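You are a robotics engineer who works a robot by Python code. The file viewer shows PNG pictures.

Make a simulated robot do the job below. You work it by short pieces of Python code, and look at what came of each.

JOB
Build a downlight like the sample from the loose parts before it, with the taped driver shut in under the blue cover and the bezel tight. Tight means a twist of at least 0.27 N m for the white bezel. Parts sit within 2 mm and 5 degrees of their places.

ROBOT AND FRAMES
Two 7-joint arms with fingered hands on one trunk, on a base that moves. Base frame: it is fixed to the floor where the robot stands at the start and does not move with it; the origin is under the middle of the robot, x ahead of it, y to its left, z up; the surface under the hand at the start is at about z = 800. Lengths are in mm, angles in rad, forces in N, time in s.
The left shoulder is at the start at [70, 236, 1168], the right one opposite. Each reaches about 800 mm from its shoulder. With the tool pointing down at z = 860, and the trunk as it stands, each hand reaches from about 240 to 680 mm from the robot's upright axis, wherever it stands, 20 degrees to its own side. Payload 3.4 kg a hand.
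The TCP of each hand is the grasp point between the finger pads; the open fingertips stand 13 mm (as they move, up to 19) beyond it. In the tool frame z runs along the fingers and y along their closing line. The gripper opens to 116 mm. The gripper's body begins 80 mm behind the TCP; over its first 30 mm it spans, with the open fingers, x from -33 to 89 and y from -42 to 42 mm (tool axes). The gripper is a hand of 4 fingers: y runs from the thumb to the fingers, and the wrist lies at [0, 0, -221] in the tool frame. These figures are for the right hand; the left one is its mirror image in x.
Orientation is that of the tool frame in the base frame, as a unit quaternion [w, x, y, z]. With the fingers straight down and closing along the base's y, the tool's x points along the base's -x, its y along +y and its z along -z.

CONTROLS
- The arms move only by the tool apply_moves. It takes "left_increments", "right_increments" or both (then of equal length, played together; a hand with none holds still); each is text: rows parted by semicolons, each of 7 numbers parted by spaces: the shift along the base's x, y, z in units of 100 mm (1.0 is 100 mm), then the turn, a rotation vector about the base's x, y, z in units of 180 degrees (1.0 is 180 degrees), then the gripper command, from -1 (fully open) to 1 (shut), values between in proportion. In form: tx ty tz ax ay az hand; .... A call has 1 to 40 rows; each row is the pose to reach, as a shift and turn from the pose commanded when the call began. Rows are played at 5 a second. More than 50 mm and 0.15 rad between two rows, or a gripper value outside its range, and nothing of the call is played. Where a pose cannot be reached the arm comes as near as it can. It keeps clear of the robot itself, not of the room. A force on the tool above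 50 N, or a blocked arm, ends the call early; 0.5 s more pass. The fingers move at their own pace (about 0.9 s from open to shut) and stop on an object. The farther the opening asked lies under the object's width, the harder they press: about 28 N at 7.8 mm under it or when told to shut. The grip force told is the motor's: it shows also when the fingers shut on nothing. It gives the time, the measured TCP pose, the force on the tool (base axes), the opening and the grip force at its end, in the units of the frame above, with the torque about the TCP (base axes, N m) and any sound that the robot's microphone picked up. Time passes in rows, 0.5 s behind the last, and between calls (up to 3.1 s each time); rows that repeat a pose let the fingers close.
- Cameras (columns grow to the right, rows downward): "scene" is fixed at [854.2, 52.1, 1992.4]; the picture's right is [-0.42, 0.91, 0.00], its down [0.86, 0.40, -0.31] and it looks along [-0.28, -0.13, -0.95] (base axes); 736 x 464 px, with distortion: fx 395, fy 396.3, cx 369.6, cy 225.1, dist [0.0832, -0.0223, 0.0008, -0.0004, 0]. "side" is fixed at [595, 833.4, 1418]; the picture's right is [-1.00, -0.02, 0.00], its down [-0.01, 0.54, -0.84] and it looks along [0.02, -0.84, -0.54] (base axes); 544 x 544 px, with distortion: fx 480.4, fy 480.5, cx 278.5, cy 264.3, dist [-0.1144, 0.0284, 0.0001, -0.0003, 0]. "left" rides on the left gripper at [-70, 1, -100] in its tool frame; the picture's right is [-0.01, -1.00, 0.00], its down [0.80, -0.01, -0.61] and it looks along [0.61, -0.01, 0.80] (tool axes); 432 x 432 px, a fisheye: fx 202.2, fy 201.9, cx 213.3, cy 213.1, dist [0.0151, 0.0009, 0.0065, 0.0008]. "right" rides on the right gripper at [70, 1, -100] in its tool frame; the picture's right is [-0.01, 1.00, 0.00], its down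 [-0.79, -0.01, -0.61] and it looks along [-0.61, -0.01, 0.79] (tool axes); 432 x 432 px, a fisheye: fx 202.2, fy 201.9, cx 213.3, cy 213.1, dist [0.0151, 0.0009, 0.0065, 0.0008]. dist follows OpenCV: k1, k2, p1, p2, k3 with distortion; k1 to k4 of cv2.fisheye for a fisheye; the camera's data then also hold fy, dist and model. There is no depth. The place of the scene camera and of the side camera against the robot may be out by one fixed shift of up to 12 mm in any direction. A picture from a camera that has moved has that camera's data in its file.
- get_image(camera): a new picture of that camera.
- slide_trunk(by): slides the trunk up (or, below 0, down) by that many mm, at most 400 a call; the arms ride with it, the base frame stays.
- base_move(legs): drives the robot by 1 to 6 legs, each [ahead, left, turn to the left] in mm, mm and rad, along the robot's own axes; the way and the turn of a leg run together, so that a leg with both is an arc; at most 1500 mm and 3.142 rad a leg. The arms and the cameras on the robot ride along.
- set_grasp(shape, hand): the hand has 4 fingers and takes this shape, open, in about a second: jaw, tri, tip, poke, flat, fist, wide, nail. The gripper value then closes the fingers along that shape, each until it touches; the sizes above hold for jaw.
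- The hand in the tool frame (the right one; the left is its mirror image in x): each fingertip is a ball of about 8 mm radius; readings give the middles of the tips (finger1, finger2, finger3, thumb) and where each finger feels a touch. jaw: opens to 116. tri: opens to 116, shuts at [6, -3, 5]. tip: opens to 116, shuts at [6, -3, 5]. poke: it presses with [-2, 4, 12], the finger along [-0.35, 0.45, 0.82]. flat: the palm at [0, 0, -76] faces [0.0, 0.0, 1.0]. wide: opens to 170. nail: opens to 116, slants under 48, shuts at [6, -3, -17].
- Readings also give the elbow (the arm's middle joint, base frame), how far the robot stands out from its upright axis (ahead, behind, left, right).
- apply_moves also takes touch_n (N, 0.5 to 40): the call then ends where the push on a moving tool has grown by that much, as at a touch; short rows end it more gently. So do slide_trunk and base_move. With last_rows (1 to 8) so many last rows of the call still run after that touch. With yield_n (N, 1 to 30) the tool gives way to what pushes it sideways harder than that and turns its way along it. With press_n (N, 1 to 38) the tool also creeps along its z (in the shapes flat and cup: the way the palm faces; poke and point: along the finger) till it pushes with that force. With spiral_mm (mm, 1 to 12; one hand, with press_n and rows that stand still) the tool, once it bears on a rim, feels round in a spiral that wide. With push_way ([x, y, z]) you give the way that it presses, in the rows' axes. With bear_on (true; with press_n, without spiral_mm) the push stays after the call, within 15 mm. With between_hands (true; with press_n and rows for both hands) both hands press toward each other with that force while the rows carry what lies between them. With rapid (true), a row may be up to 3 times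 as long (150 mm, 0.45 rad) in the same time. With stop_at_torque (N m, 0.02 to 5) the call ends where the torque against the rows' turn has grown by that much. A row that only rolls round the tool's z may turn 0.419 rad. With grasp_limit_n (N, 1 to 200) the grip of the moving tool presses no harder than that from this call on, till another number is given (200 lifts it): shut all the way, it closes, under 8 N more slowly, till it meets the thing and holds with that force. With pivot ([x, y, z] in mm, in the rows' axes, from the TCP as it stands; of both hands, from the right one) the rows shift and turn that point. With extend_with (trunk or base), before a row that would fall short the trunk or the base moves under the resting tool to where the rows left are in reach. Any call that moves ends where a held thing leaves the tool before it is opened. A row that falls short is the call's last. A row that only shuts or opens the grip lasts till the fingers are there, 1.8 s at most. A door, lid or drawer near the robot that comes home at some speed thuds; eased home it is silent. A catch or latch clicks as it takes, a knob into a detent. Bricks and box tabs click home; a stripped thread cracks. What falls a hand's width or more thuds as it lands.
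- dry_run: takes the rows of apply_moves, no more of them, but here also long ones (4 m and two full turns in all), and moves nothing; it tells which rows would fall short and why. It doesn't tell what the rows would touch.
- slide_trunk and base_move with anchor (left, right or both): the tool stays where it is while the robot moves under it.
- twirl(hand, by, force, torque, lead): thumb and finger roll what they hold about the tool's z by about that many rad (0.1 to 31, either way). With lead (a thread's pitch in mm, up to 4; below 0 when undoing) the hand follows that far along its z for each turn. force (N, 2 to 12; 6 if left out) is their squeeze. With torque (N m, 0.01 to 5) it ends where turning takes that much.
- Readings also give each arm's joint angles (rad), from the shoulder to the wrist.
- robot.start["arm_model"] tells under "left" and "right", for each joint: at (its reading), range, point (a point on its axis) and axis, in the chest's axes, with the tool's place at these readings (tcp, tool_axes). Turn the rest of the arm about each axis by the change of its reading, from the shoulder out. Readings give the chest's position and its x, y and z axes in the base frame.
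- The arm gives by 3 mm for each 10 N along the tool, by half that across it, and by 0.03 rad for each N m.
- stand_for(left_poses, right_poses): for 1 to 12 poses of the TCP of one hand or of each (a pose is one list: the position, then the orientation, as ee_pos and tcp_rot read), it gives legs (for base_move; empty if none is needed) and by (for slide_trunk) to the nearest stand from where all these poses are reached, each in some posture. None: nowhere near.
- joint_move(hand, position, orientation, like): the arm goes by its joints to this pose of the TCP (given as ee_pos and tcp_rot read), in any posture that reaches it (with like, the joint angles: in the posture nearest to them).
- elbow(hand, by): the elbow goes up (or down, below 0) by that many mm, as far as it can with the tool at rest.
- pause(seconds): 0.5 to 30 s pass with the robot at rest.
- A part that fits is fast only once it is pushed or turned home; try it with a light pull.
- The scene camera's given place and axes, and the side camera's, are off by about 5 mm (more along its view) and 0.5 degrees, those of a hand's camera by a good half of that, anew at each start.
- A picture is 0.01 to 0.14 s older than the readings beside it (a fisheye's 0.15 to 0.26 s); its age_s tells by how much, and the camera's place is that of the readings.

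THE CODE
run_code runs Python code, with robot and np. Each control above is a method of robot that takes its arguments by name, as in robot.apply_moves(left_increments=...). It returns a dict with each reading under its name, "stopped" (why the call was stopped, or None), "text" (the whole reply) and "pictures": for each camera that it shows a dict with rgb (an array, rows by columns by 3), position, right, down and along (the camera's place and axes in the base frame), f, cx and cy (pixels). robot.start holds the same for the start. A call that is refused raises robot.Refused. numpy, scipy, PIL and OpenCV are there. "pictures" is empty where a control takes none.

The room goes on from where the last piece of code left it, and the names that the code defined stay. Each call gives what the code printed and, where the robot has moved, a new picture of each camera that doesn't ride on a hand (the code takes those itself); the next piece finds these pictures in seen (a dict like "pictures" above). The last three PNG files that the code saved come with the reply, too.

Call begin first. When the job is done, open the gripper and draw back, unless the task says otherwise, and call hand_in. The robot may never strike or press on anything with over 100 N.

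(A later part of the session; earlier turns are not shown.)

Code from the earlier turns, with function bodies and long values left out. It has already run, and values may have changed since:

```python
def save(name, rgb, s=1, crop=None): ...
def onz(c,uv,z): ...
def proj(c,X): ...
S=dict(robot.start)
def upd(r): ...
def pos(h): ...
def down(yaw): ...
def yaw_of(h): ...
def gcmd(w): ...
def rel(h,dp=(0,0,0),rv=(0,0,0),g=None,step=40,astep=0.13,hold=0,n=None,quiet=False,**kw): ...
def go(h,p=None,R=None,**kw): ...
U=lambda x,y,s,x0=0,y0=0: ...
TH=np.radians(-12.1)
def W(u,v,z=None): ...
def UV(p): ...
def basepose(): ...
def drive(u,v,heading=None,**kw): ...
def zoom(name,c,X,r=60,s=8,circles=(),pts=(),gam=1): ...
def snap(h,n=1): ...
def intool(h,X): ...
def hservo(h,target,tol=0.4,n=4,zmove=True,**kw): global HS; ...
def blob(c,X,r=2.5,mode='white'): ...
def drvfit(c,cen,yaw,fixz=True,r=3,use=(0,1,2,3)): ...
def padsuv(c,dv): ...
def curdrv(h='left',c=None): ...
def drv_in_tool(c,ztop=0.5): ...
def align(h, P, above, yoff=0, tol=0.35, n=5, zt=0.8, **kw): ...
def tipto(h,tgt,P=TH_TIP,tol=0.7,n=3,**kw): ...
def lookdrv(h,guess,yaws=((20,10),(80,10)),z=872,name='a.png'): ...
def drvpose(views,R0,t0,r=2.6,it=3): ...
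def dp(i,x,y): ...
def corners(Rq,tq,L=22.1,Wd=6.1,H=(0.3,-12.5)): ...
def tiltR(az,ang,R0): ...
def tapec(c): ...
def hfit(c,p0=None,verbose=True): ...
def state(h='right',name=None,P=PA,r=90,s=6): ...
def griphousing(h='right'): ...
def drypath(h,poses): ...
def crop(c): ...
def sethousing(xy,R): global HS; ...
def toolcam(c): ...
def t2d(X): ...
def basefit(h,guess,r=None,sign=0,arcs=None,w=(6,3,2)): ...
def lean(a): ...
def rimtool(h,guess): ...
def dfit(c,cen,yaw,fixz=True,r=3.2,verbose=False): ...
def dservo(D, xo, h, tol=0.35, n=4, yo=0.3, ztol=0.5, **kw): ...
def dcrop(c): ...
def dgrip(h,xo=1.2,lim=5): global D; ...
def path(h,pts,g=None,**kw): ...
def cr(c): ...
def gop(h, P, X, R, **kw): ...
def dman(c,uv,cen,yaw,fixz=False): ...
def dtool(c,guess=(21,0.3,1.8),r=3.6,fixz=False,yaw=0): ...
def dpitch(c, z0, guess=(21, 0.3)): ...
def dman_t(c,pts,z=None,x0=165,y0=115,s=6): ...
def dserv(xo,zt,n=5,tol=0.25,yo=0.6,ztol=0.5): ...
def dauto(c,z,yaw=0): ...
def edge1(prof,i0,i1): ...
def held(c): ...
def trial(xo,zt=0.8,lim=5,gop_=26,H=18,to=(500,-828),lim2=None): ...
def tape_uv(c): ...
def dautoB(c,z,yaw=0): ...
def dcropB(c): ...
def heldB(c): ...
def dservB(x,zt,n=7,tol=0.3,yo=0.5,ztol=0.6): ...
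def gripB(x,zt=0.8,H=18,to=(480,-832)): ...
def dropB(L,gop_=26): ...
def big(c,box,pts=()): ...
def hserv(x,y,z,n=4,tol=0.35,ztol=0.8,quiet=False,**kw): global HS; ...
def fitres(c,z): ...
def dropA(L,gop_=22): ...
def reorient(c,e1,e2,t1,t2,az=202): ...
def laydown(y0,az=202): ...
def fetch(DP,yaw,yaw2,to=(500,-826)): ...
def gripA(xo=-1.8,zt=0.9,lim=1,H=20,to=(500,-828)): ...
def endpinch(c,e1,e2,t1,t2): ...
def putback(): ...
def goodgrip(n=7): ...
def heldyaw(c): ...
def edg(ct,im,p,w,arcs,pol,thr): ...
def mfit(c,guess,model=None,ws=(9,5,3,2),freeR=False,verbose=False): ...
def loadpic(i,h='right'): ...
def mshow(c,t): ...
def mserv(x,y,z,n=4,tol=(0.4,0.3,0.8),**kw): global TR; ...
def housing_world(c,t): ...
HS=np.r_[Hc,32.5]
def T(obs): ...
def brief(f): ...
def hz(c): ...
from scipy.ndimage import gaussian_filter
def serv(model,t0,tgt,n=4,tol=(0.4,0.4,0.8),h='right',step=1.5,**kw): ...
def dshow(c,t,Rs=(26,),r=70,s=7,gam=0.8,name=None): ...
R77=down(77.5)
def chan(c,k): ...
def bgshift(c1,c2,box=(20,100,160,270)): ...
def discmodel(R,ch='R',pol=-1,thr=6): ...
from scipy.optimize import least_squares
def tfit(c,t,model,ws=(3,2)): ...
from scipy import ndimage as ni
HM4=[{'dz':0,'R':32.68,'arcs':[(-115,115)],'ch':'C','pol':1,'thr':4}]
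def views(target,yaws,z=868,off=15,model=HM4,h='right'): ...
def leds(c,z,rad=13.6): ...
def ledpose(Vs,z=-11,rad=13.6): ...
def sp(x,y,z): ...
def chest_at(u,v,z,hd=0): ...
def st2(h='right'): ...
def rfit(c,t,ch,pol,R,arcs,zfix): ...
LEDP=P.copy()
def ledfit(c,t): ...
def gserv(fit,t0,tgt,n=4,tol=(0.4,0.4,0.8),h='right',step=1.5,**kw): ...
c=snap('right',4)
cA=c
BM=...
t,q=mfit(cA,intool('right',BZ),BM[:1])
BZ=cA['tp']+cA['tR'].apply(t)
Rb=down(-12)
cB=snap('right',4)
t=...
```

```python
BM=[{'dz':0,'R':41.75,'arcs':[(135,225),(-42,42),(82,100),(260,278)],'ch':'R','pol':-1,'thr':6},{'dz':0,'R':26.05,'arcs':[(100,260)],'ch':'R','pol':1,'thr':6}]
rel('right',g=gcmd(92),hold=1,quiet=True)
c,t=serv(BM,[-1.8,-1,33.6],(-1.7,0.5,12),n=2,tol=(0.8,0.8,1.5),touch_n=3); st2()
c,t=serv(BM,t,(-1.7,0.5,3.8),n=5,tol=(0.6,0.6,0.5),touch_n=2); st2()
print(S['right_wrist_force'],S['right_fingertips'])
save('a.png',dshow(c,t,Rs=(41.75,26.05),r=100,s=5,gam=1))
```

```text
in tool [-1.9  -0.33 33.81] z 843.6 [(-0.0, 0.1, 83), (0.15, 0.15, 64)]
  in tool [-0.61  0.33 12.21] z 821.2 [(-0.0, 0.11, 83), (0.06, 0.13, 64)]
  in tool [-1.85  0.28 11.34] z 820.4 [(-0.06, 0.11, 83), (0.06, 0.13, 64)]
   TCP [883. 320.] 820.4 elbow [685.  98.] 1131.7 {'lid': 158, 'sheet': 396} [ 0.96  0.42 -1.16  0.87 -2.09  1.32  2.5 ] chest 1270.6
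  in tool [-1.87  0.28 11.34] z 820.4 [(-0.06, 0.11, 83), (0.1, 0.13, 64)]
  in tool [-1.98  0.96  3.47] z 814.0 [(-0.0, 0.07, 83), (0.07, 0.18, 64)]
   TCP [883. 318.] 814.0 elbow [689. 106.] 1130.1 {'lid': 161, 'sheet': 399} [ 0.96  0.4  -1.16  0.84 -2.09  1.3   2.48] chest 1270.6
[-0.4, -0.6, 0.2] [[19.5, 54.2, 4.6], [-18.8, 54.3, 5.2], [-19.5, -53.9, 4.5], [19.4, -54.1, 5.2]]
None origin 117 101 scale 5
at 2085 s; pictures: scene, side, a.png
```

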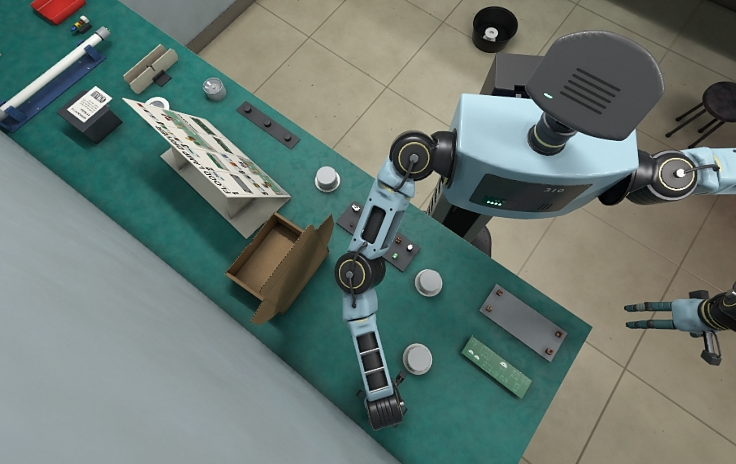

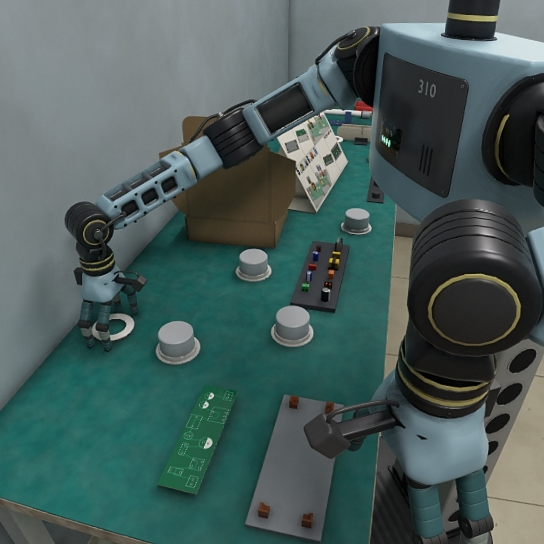

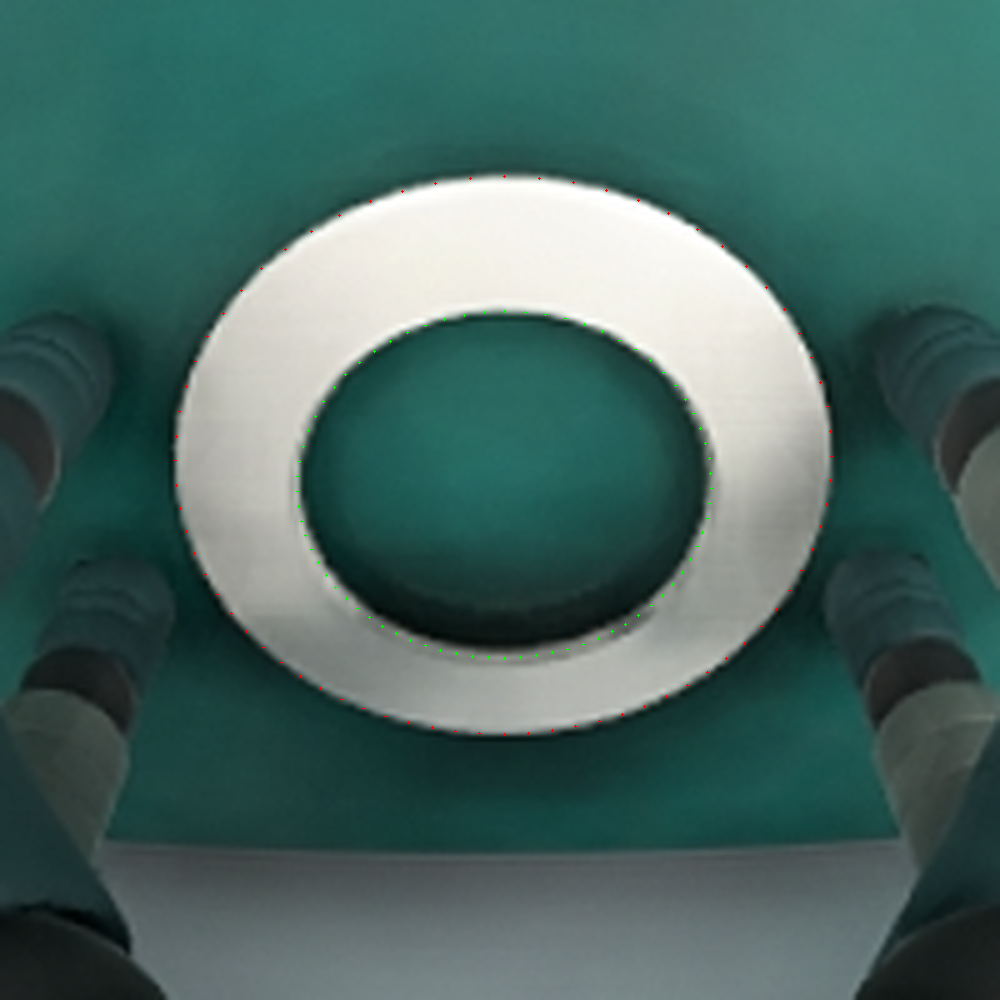

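```python
rel('right',g=gcmd(82),hold=2,quiet=True)
r=rel('right',g=1,hold=6,grasp_limit_n=8)
print(S['right_touch'],S['right_fingertips'])
c=snap('right',3); t,q=mfit(c,t,BM); print(t,q)
r=rel('right',dp=(0,0,8),step=1.5,hold=3)
print(S['right_touch'],S['right_fingertips'],S['right_mean force'])
c=snap('right',3); t,q=mfit(c,t,BM); print(t,q,tfit(c,t,BM))
upd(robot.pause(seconds=10)); print(S['right_touch'],S['right_mean force'])
c=snap('right',3); t,q=mfit(c,t,BM); print(t,q,tfit(c,t,BM))
save('a.png',dshow(c,t,Rs=(41.75,26.05),r=100,s=5,gam=1))
```

```text
right pos [929.9 126.2 814.1] ypr [-12.17  -0.09  -0.24] F [0.5, 0.3, -0.4] T [0.01, 0.0, -0.01] w 67.0 gf 8.2 stop None
[[16.8, 38.3, 2.3], [-16.4, 38.3, 3.1], [-16.7, -35.9, 5.4], [15.6, -35.8, 3.9]] [[19.1, 43.5, 4.8], [-19.1, 43.1, 5.2], [-19.1, -41.0, 4.6], [19.0, -41.1, 4.2]]
[-1.99  1.26  3.11] [(-0.0, 0.14, 83), (-0.0, 0.12, 64)]
right pos [930.2 127.9 821. ] ypr [-12.17  -0.09  -0.24] F [0.8, 0.2, 0.3] T [0.04, 0.0, -0.01] w 67.0 gf 7.9 stop None
[[17.1, 38.1, 2.7], [-15.8, 38.5, 2.9], [-17.7, -35.5, 5.3], [16.1, -35.9, 4.1]] [[19.1, 43.5, 4.8], [-19.1, 43.1, 5.2], [-19.1, -41.0, 4.6], [19.0, -41.1, 4.2]] [-0.12, -0.09, -0.38]
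[-1.97  1.22  3.1 ] [(0.05, 0.11, 83), (-0.06, 0.12, 64)] (array([-1.87,  1.19,  2.88]), array([1.1, 0.2]), np.float64(0.087))
[[16.4, 38.0, 1.8], [-16.8, 38.0, 3.4], [-16.2, -35.9, 4.9], [16.3, -34.9, 4.0]] [0.08, -0.01, -0.21]
[-2.16  1.22  3.14] [(-0.0, 0.15, 83), (0.0, 0.12, 64)] (array([-2.06,  1.19,  2.89]), array([1.3, 0.1]), np.float64(0.092))
None origin 117 101 scale 5
at 2100 s; pictures: scene, side, a.png
```

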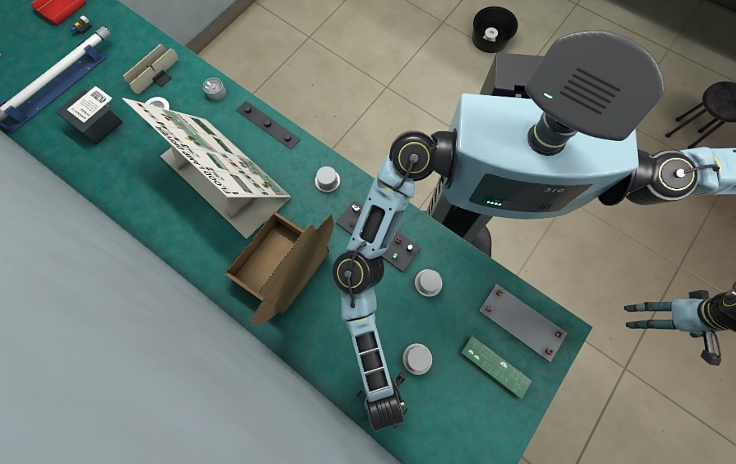

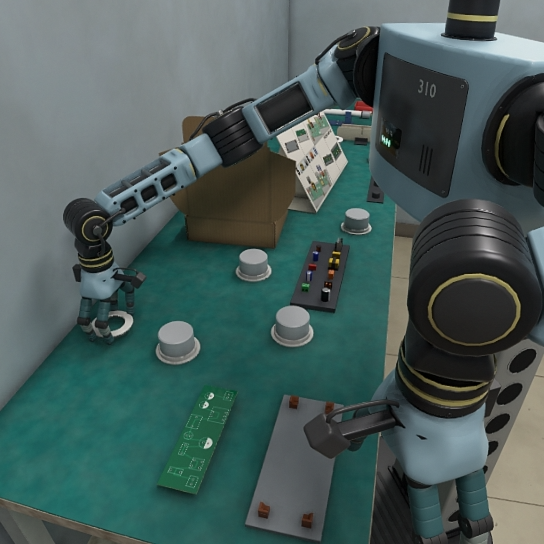

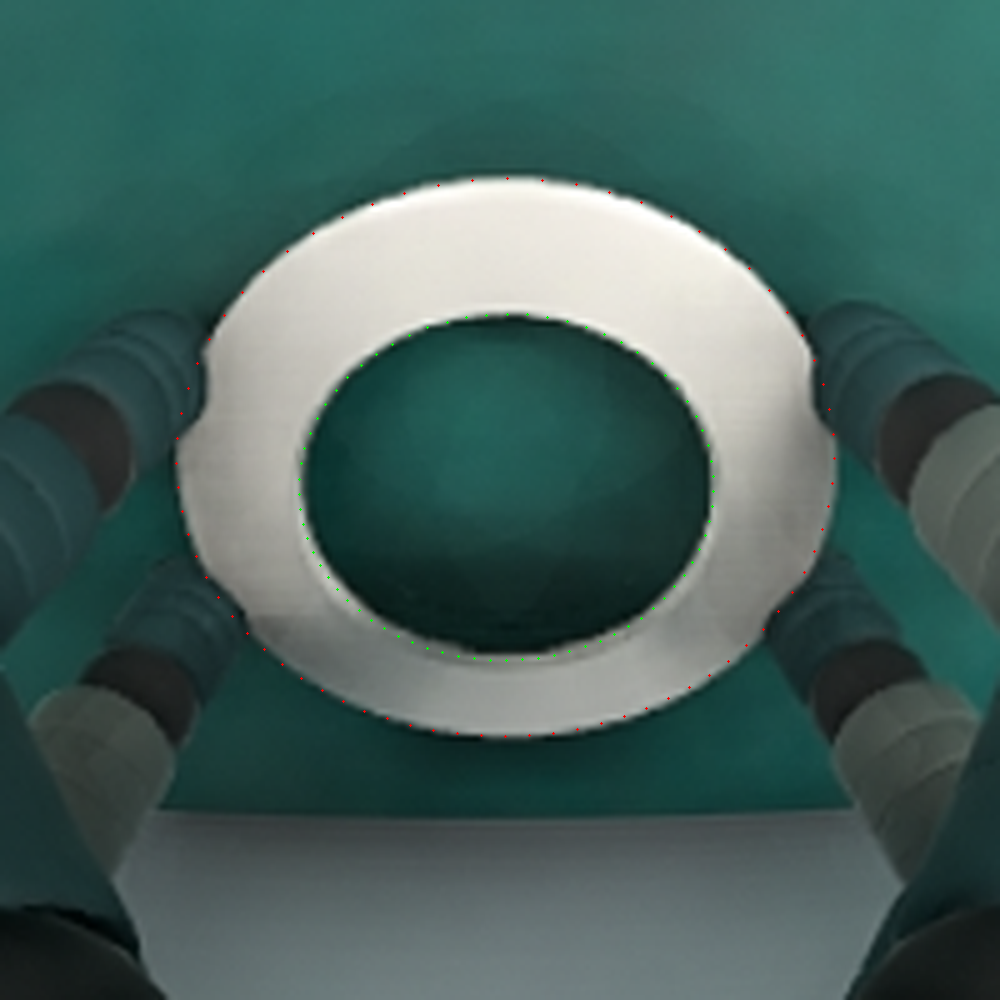

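```python
TB=t.copy()
go('right',W(868,317,885),Rb,step=10); st2()
upd(robot.slide_trunk(by=120)); st2()
go('right',W(830,300,1110),down(25),step=15,astep=0.08); st2()
go('right',W(745,225,1205),down(91),step=15,astep=0.1); st2(); print(S['right_touch'])
drive(110,235,heading=basepose()[2]); print(S['right_touch'])
drive(20,-560); print(S['right_touch']); st2(); st2('left')
c=snap('right',2); save('a.png',c['rgb'],2)
```

```text
right pos [915.7 126.5 884.9] ypr [-12.17  -0.09  -0.24] F [0.0, 0.3, -0.8] T [0.01, 0.03, 0.03] w 67.1 gf 8.5 stop None
   TCP [869. 316.] 884.9 elbow [697.  64.] 1151.8 {'lid': 125, 'sheet': 362} [ 0.99  0.57 -1.13  1.19 -2.06  1.48  2.63] chest 1270.6
   TCP [869. 317.] 1005.5 elbow [696.  66.] 1264.9 {'lid': 191, 'sheet': 407} [ 0.99  0.57 -1.13  1.19 -2.06  1.48  2.63] chest 1390.6
right pos [ 873.8  120.6 1110.2] ypr [25.65  0.41  0.26] F [0.2, -0.5, -0.1] T [0.02, -0.01, 0.01] w 66.9 gf 8.3 stop None
   TCP [829. 301.] 1110.2 elbow [706.  21.] 1303.1 {'lid': 199, 'sheet': 391} [ 1.09  0.75 -1.1   1.58 -1.91  1.7   2.16] chest 1390.6
right pos [ 774.9   62.3 1204.3] ypr [90.65 -0.08 -0.08] F [0.1, -0.3, -1.3] T [0.03, -0.04, 0.0] w 66.7 gf 8.0 stop None
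   TCP [745. 223.] 1204.3 elbow [691. -66.] 1348.2 {'lid': 228, 'sheet': 360} [ 1.15  1.11 -0.99  2.13 -1.63  1.84  1.26] chest 1392.1
[[16.8, 37.3, 2.3], [-15.4, 37.8, 1.0], [-16.9, -35.5, 3.9], [16.4, -35.1, 4.6]]
base [160.9  210.5    0.31] [113.2  239.55] None stands out [472.0, 263.0, 575.0, 541.0]
[[17.1, 38.3, 1.9], [-16.8, 38.7, 1.6], [-17.0, -35.9, 3.5], [16.2, -36.1, 4.2]]
base [-105.   -546.5    -0.24] [  11.89 -556.37] None stands out [474.0, 263.0, 574.0, 542.0]
[[16.3, 38.1, 1.0], [-15.2, 38.8, -0.5], [-16.6, -35.4, 3.9], [15.6, -35.8, 4.4]]
   TCP [ 405. -810.] 1203.6 elbow [  205. -1032.] 1346.8 {'lid': 792, 'sheet': 332} [ 1.15  1.11 -0.99  2.13 -1.63  1.84  1.26] chest 1392.4
   TCP [ 323. -193.] 1169.3 elbow [ 55. -46.] 1409.7 {'lid': 333, 'sheet': 410} [ 1.3   1.82 -1.33  2.39 -1.54  1.51 -1.01] chest 1392.4
at 2118 s; pictures: scene, side, a.png
```

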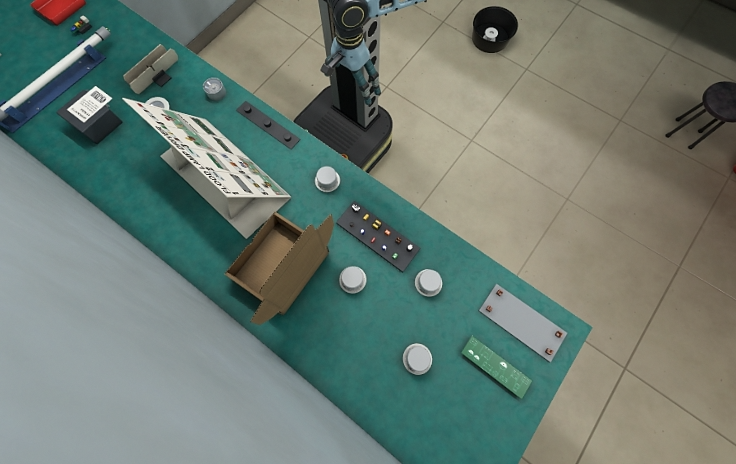

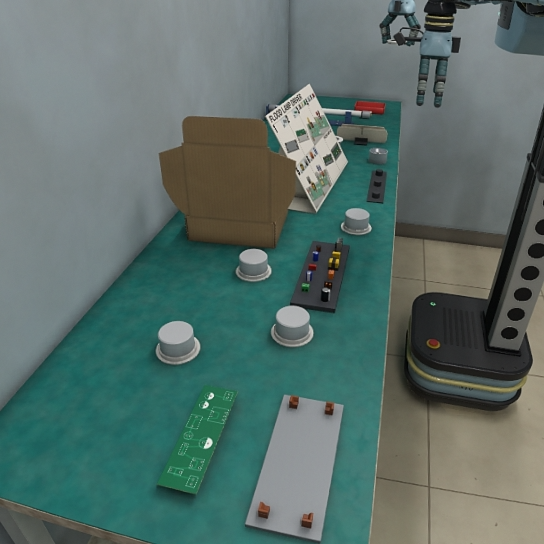

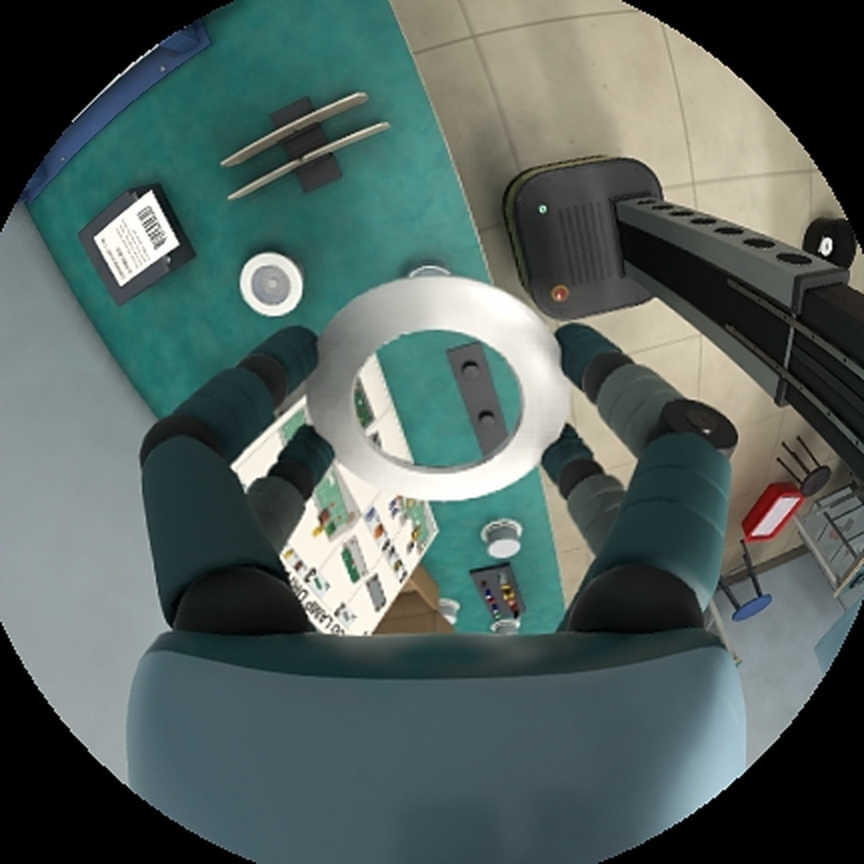

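```python
upd(robot.slide_trunk(by=-110))
go('right',W(440,-830,900),R77,step=25,astep=0.1)
go('right',W(440,-830,835),R77,step=12,hold=2); print(S['right_touch'])
c=snap('right',3); t,q=mfit(c,TB,BM); print(t,q,tfit(c,t,BM,ws=(5,)))
save('a.png',dshow(c,t,Rs=(41.75,26.05),r=100,s=5,gam=1))
```

```text
right pos [ 258.4 -902.   901.2] ypr [77.66  0.16  0.02] F [0.3, 0.2, -0.4] T [-0.03, 0.03, 0.0] w 65.3 gf 8.0 stop None
right pos [ 254.  -903.7  833.9] ypr [77.82  0.05  0.25] F [0.0, 0.0, -0.6] T [0.01, -0.02, -0.01] w 65.1 gf 7.6 stop None
[[17.2, 37.0, -0.7], [-15.2, 38.4, -2.4], [-17.3, -35.9, 3.7], [16.3, -36.1, 4.1]]
[-1.99  0.82 -0.19] [(0.08, 0.25, 60), (-0.02, 0.16, 64)] (array([-2.32,  1.12, -0.01]), array([ 3.9, -1.9]), np.float64(0.094))
None origin 117 104 scale 5
at 2124 s; pictures: scene, side, a.png
```

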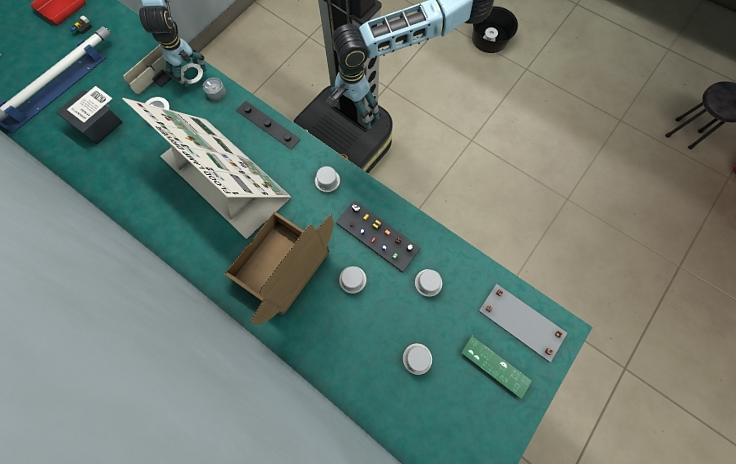

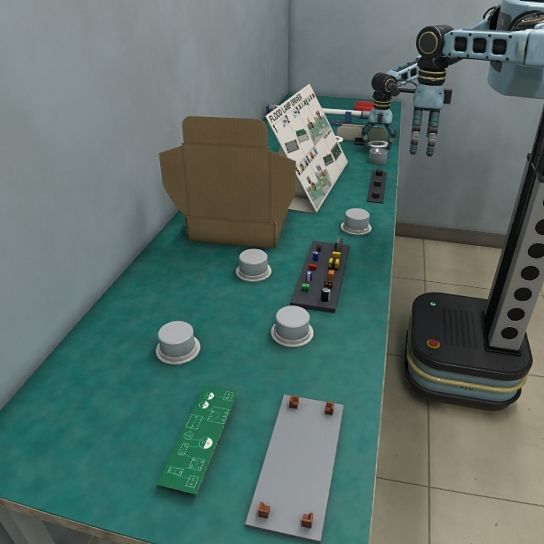

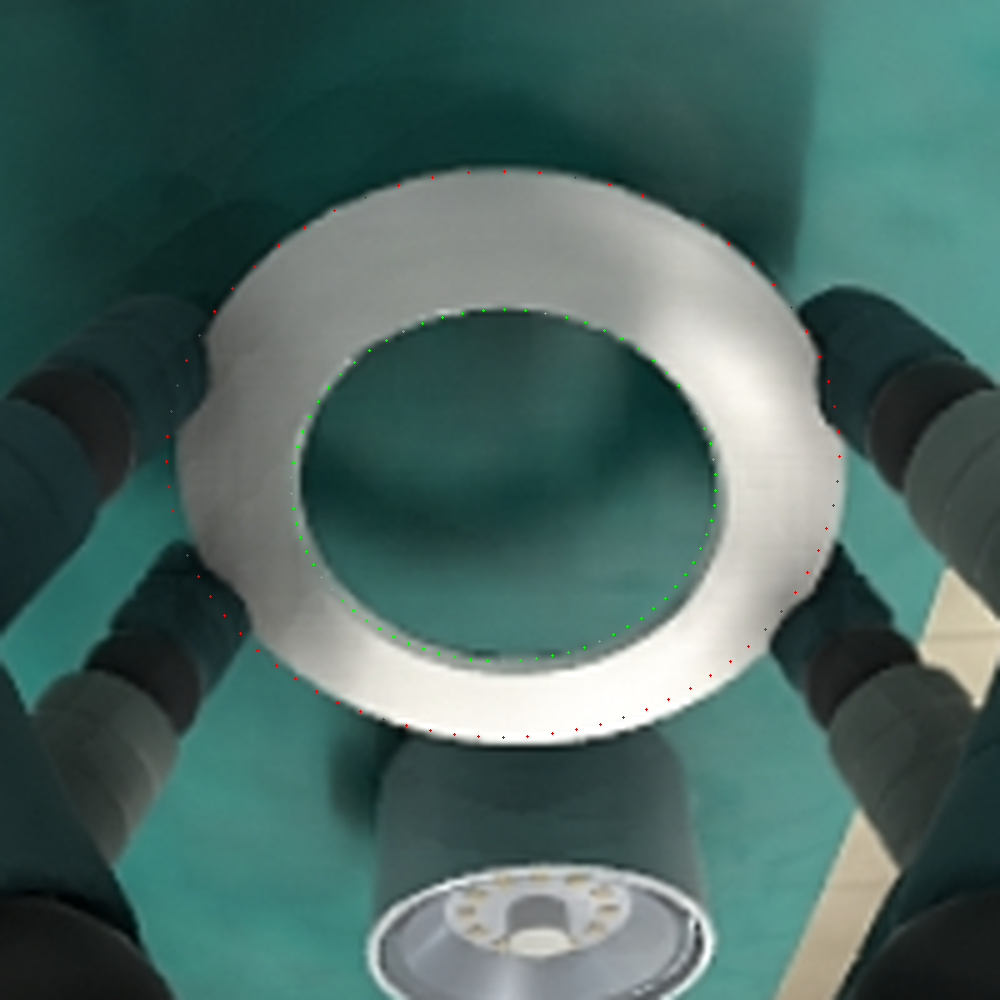

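```python
rel('right',dp=(0,0,-14),step=5)
r=rel('right',dp=(0,0,-10),step=1,touch_n=2)
rel('right',g=gcmd(90),hold=4)
rel('right',dp=(0,0,25),step=6,hold=2)
c=snap('right',3); t,q=mfit(c,np.array([-2,1,28]),BM); print(t,q,tfit(c,t,BM))
BZ=c['tp']+c['tR'].apply(t); print(BZ,UV(BZ))
save('a.png',dshow(c,t,Rs=(41.75,26.05),r=100,s=5,gam=1))
```

```text
right pos [ 254.2 -904.4  820. ] ypr [77.82  0.05  0.25] F [-0.2, 0.2, -0.7] T [0.01, 0.03, 0.01] w 65.1 gf 8.0 stop None
right pos [ 251.7 -903.8  812.7] ypr [77.82  0.05  0.25] F [0.7, 0.8, 1.4] T [0.05, 0.03, 0.03] w 65.1 gf 7.6 stop stopped in row 9 (right hand): the force on the tool changed by as much as was asked; the commanded pose now lies on the row's line, as far along as the tool got
right pos [ 251.7 -904.1  812.3] ypr [77.75 -0.11  0.23] F [0.4, -0.6, -0.8] T [-0.01, 0.01, -0.03] w 88.9 gf 0.1 stop None
right pos [ 253.5 -904.7  837.4] ypr [77.75 -0.11  0.23] F [1.3, -0.4, 0.1] T [-0.03, 0.01, -0.02] w 88.9 gf 0.0 stop None
[-1.26  1.31 27.94] [(-0.01, 0.11, 83), (-0.0, 0.13, 64)] (array([-1.18,  1.3 , 27.69]), array([-0.1,  0.3]), np.float64(0.103))
[ 252.54 -903.07  809.46] [ 436.23 -830.07]
None origin 117 81 scale 5
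at 2131 s; pictures: scene, side, a.png
```

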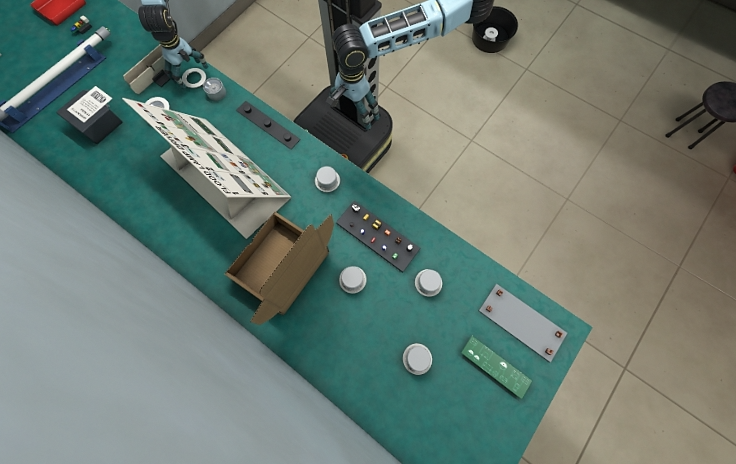

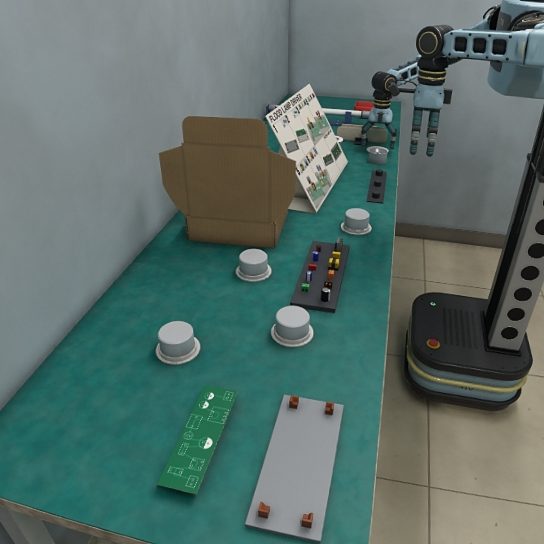

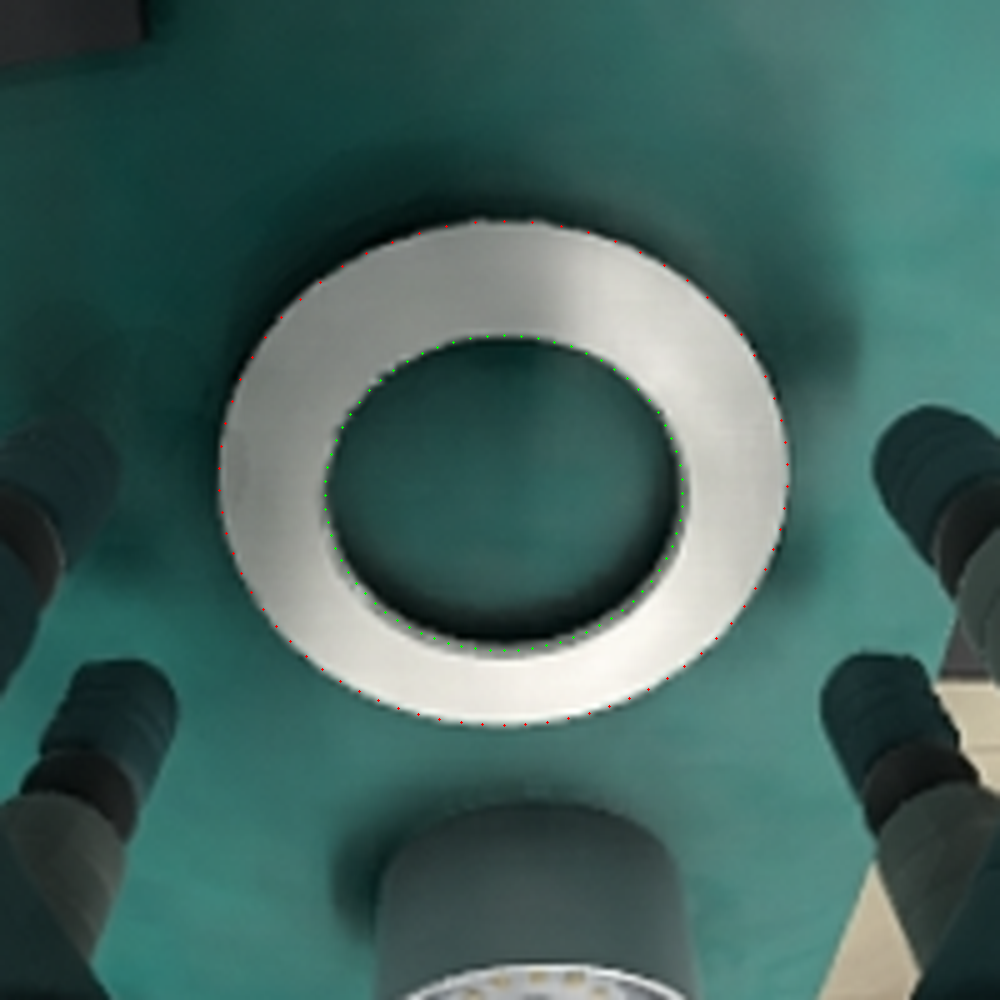

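```python
go('right',W(435,-790,875),down(170),step=15,astep=0.14,g=gcmd(96))
YB=280; RB=down(YB)
go('right',np.r_[(HS[:3]-RB.apply([-1.7,0.5,0]))[:2],866],RB,step=15,astep=0.14,hold=3); st2()
c=snap('right',4); th,q=mfit(c,intool('right',HS[:3]),HM4); print(th,q); 
th2,q=ledfit(c,th); print(th2,q); HB=c['tp']+c['tR'].apply(th); print(HB)
go('right',np.r_[(BZ-RB.apply([-1.7,0.5,0]))[:2],866],RB,step=15,hold=1)
go('right',np.r_[(BZ-RB.apply([-1.7,0.5,0]))[:2],832],RB,step=8,hold=2,g=gcmd(90))
c,t=serv(BM,intool('right',BZ),(-1.7,0.5,12),n=2,tol=(0.8,0.8,1.5),touch_n=3)
c,t=serv(BM,t,(-1.7,0.5,4.5),n=5,tol=(0.6,0.6,0.4),touch_n=2); print(tfit(c,t,BM))
save('a.png',dshow(c,t,Rs=(41.75,26.05),r=100,s=5,gam=1))
```

```text
right pos [ 258.6 -863.1  876.2] ypr [169.56   0.    -0.  ] F [-0.6, -0.9, -0.5] T [0.03, 0.0, 0.0] w 94.9 gf 0.0 stop None
right pos [ 268.6 -804.2  866.2] ypr [-79.93   0.31  -0.19] F [-0.3, 0.3, -0.4] T [-0.01, 0.02, 0.01] w 94.9 gf 0.1 stop None
   TCP [ 431. -730.] 866.2 elbow [ 259. -965.] 1184.1 {'lid': 686, 'sheet': 131} [ 1.09  0.76 -1.6   1.76 -1.99  1.3  -2.49] chest 1283.9
[-3.01 -1.54 25.07] [(0.0, 0.09, 84)]
[-2.85 -1.47 24.95] 0.04
[ 267.48 -807.51  841.15]
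right pos [ 250.  -901.4  864.7] ypr [-80.02  -0.15   0.18] F [-0.2, -0.8, -0.5] T [0.0, 0.0, 0.0] w 94.9 gf 0.1 stop None
right pos [ 254.4 -901.4  830.7] ypr [-80.02  -0.24   0.1 ] F [0.3, -0.1, -0.9] T [0.05, -0.03, 0.0] w 91.6 gf 0.0 stop None
  in tool [-3.27 -1.23 23.16] z 830.7 [(-0.08, 0.13, 83), (0.21, 0.21, 64)]
  in tool [-1.52  1.02 11.94] z 821.4 [(-0.06, 0.12, 83), (0.13, 0.16, 64)]
  in tool [-1.53  1.03 11.94] z 821.4 [(-0.06, 0.12, 83), (0.13, 0.19, 64)]
  in tool [-1.91  0.39  3.72] z 812.5 [(-0.06, 0.11, 83), (0.12, 0.12, 64)]
  in tool [-1.47  0.56  4.27] z 813.2 [(-0.06, 0.11, 83), (0.12, 0.18, 64)]
(array([-1.61,  0.59,  4.58]), array([-0.2, -0.4]), np.float64(0.129))
None origin 116 100 scale 5
at 2145 s; pictures: scene, side, a.png
```

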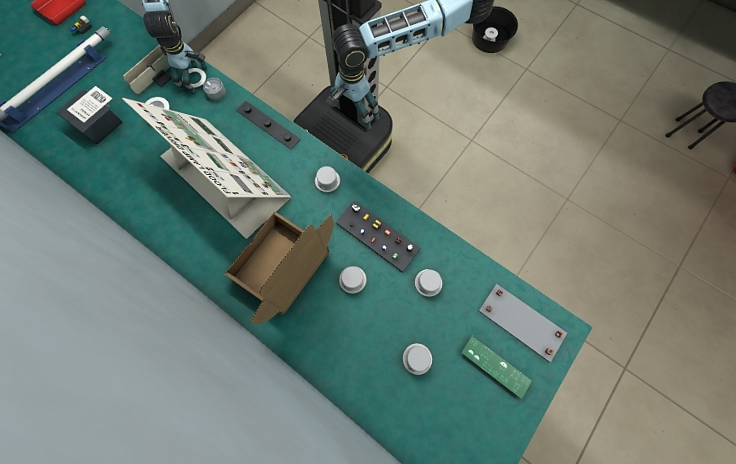

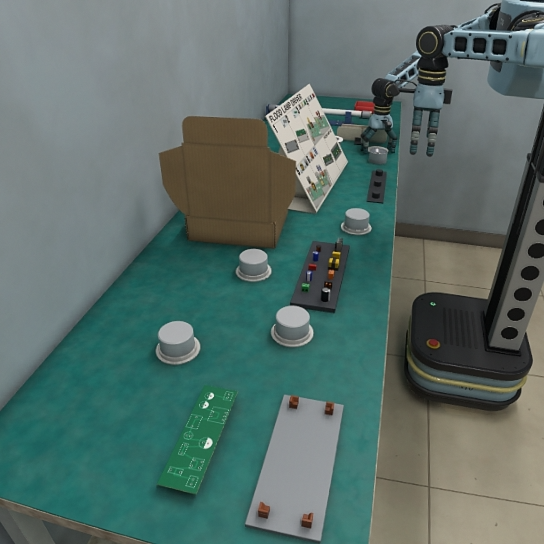

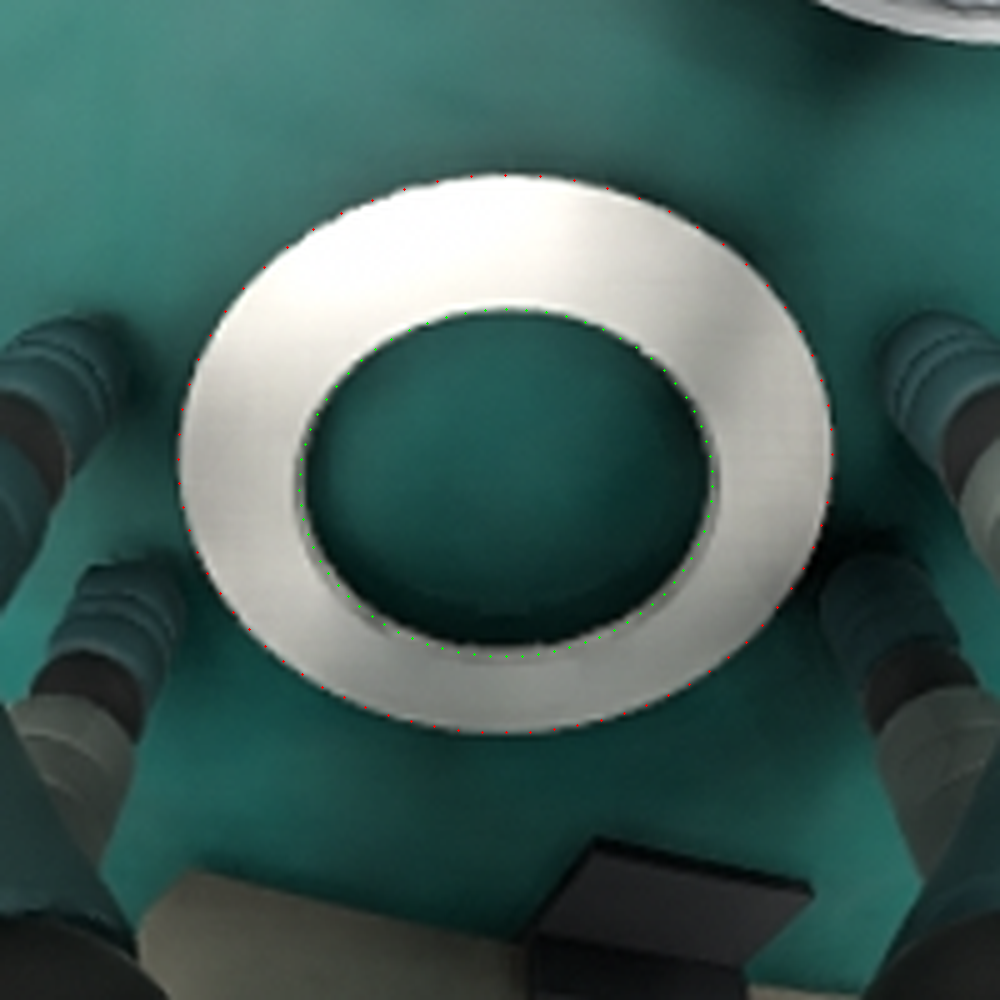

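```python
def ledfit2(c,t,tb=None,rmax=23.3):
    a=c['rgb'].astype(float); y=gaussian_filter(((a[...,0]+a[...,1])/2-a[...,2])/(a.mean(2)+25),0.6)
    ct=toolcam(c); Pt=c['tR'].inv().apply(LEDP); t=np.array(t,float); o=np.array(ct['position'])
    for it in range(3):
        X=t2d(t+Pt); ok=np.ones(len(X),bool)
        if tb is not None:
            pb=t2d(tb)
            for dz in (0,-3):
                s=(pb[2]+dz-o[2])/(X[:,2]-o[2]); ok&=np.linalg.norm((o+(X-o)*s[:,None]-pb)[:,:2],axis=1)<rmax
        if ok.sum()<4: return t,None
        uv=proj(ct,X[ok]); obs=[]
        for u,v in uv:
            x0,y0=int(round(u)),int(round(v)); w=y[y0-3:y0+4,x0-3:x0+4]; b_=np.percentile(w,20); w=np.clip(w-(b_+0.45*(w.max()-b_)),0,None)
            cy,cx=ni.center_of_mass(w); obs.append((x0-3+cx,y0-3+cy))
        obs=np.array(obs); z0=t[2] if it==0 else z0
        r=least_squares(lambda x:np.r_[(proj(ct,t2d(x+Pt[ok]))-obs).ravel(),0.05*(x[2]-z0)],t,loss='cauchy',f_scale=0.2); t=r.x
    return t,(int(ok.sum()),np.median(abs(r.fun)).round(2))
rel('right',g=gcmd(82),hold=2,quiet=True)
r=rel('right',g=1,hold=6,grasp_limit_n=6)
print(S['right_touch'])
r=rel('right',dp=(0,0,6),step=1.5,hold=1)
c=snap('right',2); tb,q=mfit(c,t,BM); print(tb,q,tfit(c,tb,BM),S['right_touch'])
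assert tb[2]<6.5
rel('right',dp=(0,0,48),step=10)
go('right',np.r_[(HB-RB.apply([tb[0],tb[1],0]))[:2],866],RB,step=15,hold=1)
go('right',np.r_[(HB-RB.apply([tb[0],tb[1],0]))[:2],860],RB,step=3,hold=2,touch_n=2)
c=snap('right',3); tb,q=mfit(c,tb,BM[:1]); print(tb,q,tfit(c,tb,BM[:1]),S['right_touch'])
g0=intool('right',HB); print(g0); th,q=ledfit2(c,g0,tb); print(th,q)
ct=toolcam(c); zoom('a.png',ct,t2d(tb),r=90,s=6,gam=1,circles=[np.r_[t2d(tb),41.75],np.r_[t2d(th),26.2],np.r_[t2d(th)-[0,0,11.2],13.6]])
```

```text
right pos [ 251.8 -903.7  813.1] ypr [-80.02  -0.15   0.18] F [-0.2, -0.6, 0.2] T [-0.02, 0.01, -0.01] w 69.2 gf 6.2 stop None
[[16.7, 35.8, 5.4], [-16.1, 37.2, 5.3], [-17.3, -37.1, 4.2], [16.0, -37.2, 4.9]]
right pos [ 251.2 -902.8  820.3] ypr [-80.02  -0.24   0.1 ] F [0.4, 0.0, -0.1] T [0.01, 0.02, 0.0] w 69.2 gf 6.1 stop None
[-1.56 -0.07  3.11] [(-0.06, 0.2, 83), (0.18, 0.27, 64)] (array([-2.09, -0.01,  4.34]), array([-0.1, -1.4]), np.float64(0.098)) [[16.9, 35.7, 4.3], [-15.6, 36.4, 5.3], [-16.8, -37.3, 4.2], [16.4, -37.1, 4.9]]
right pos [ 251.1 -904.   867.9] ypr [-80.02  -0.24   0.1 ] F [0.3, 0.9, -0.6] T [0.03, -0.01, -0.03] w 69.2 gf 6.4 stop None
right pos [ 268.5 -805.2  865.8] ypr [-79.86   0.    -0.  ] F [-0.2, 0.5, -0.6] T [0.02, 0.01, 0.01] w 69.2 gf 6.0 stop None
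right pos [ 267.3 -805.7  860.1] ypr [-79.86   0.07  -0.09] F [0.8, 0.1, -0.3] T [-0.03, 0.03, -0.02] w 69.2 gf 6.1 stop None
[-1.54 -0.06  2.59] [(0.0, 0.11, 83)] (array([-2.05,  0.01,  3.97]), array([-0.4, -1.5]), np.float64(0.089)) [[16.7, 35.7, 5.4], [-17.0, 37.6, 5.1], [-16.9, -37.6, 3.8], [15.9, -36.6, 4.8]]
[-1.79 -0.11 18.95]
[-1.6  -0.94 21.11] (8, np.float64(0.04))
a.png origin 125 111 scale 6
at 2154 s; pictures: scene, side, a.png
```

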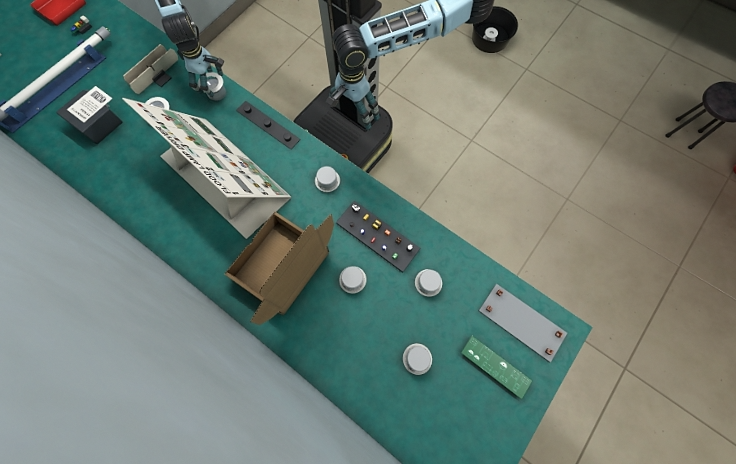

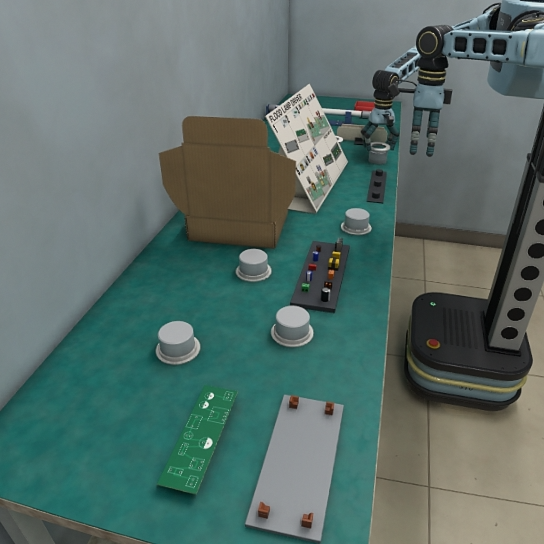

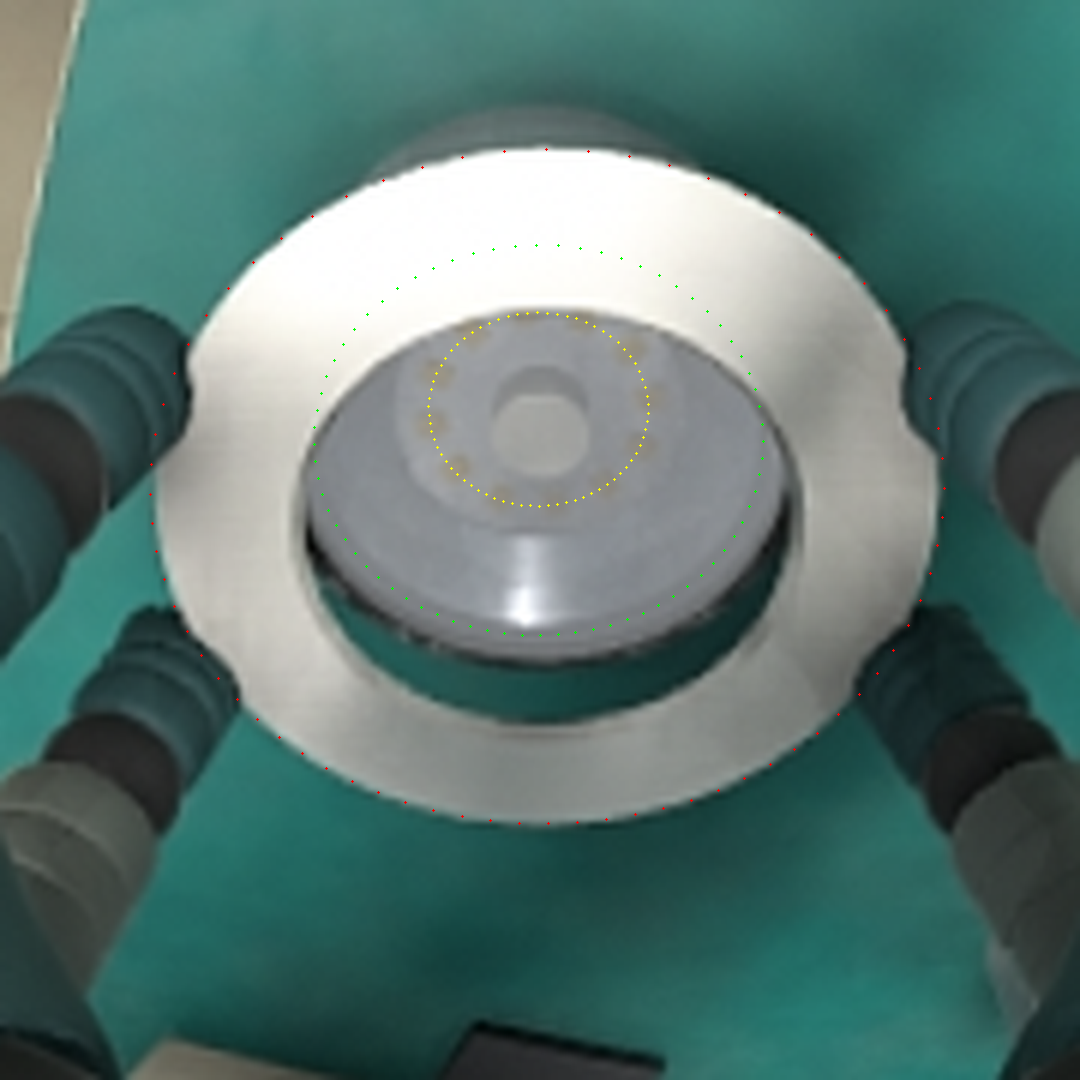

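```python
tb=np.array([-2.05,0.0,4.0])
lf=lambda c,t: ledfit2(c,t,tb)
c,th=gserv(lf,th,(-2.0,0.0,16.3),n=5,tol=(0.4,0.35,0.9),step=1.0,touch_n=2)
z0=pos('right')[2]
r=rel('right',dp=(0,0,-13),step=0.7,touch_n=2); print(r['text'][r['text'].find('sound')-5:] if 'sound' in r['text'] else 'no sound')
c=snap('right',3); th,q=lf(c,th-[0,0,z0-pos('right')[2]]); print(th,q); print(tfit(c,tb,BM[:1]),S['right_touch'])
ct=toolcam(c); zoom('a.png',ct,t2d(tb),r=90,s=6,gam=1,circles=[np.r_[t2d(tb),41.75],np.r_[t2d(th)-[0,0,11.2],13.6]])
```

```text
in tool [-1.63 -0.96 21.11] z 860.1 (8, np.float64(0.06))
  in tool [-1.29  1.54 15.77] z 856.6 (10, np.float64(0.06))
  in tool [-1.79 -0.47 15.41] z 856.0 (10, np.float64(0.05))
  in tool [-2.35 -0.21 15.45] z 856.7 (11, np.float64(0.06))
right pos [ 265.1 -805.8  848.9] ypr [-79.86   0.07  -0.09] F [0.9, -0.5, 0.2] T [0.0, 0.05, -0.01] w 68.0 gf 6.1 stop stopped in row 13 (right hand): the force on the tool changed by as much as was asked; the commanded pose now lies on the row's line, as far along as the tool got
no sound
[-2.14 -0.19  8.74] (12, np.float64(0.08))
(array([-2.44, -0.03,  2.28]), array([-0. , -0.2]), np.float64(0.086)) [[16.9, 37.1, 3.3], [-15.9, 36.9, 2.6], [-17.3, -37.1, 3.3], [15.4, -36.4, 3.7]]
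a.png origin 125 111 scale 6
at 2160 s; pictures: scene, side, a.png
```

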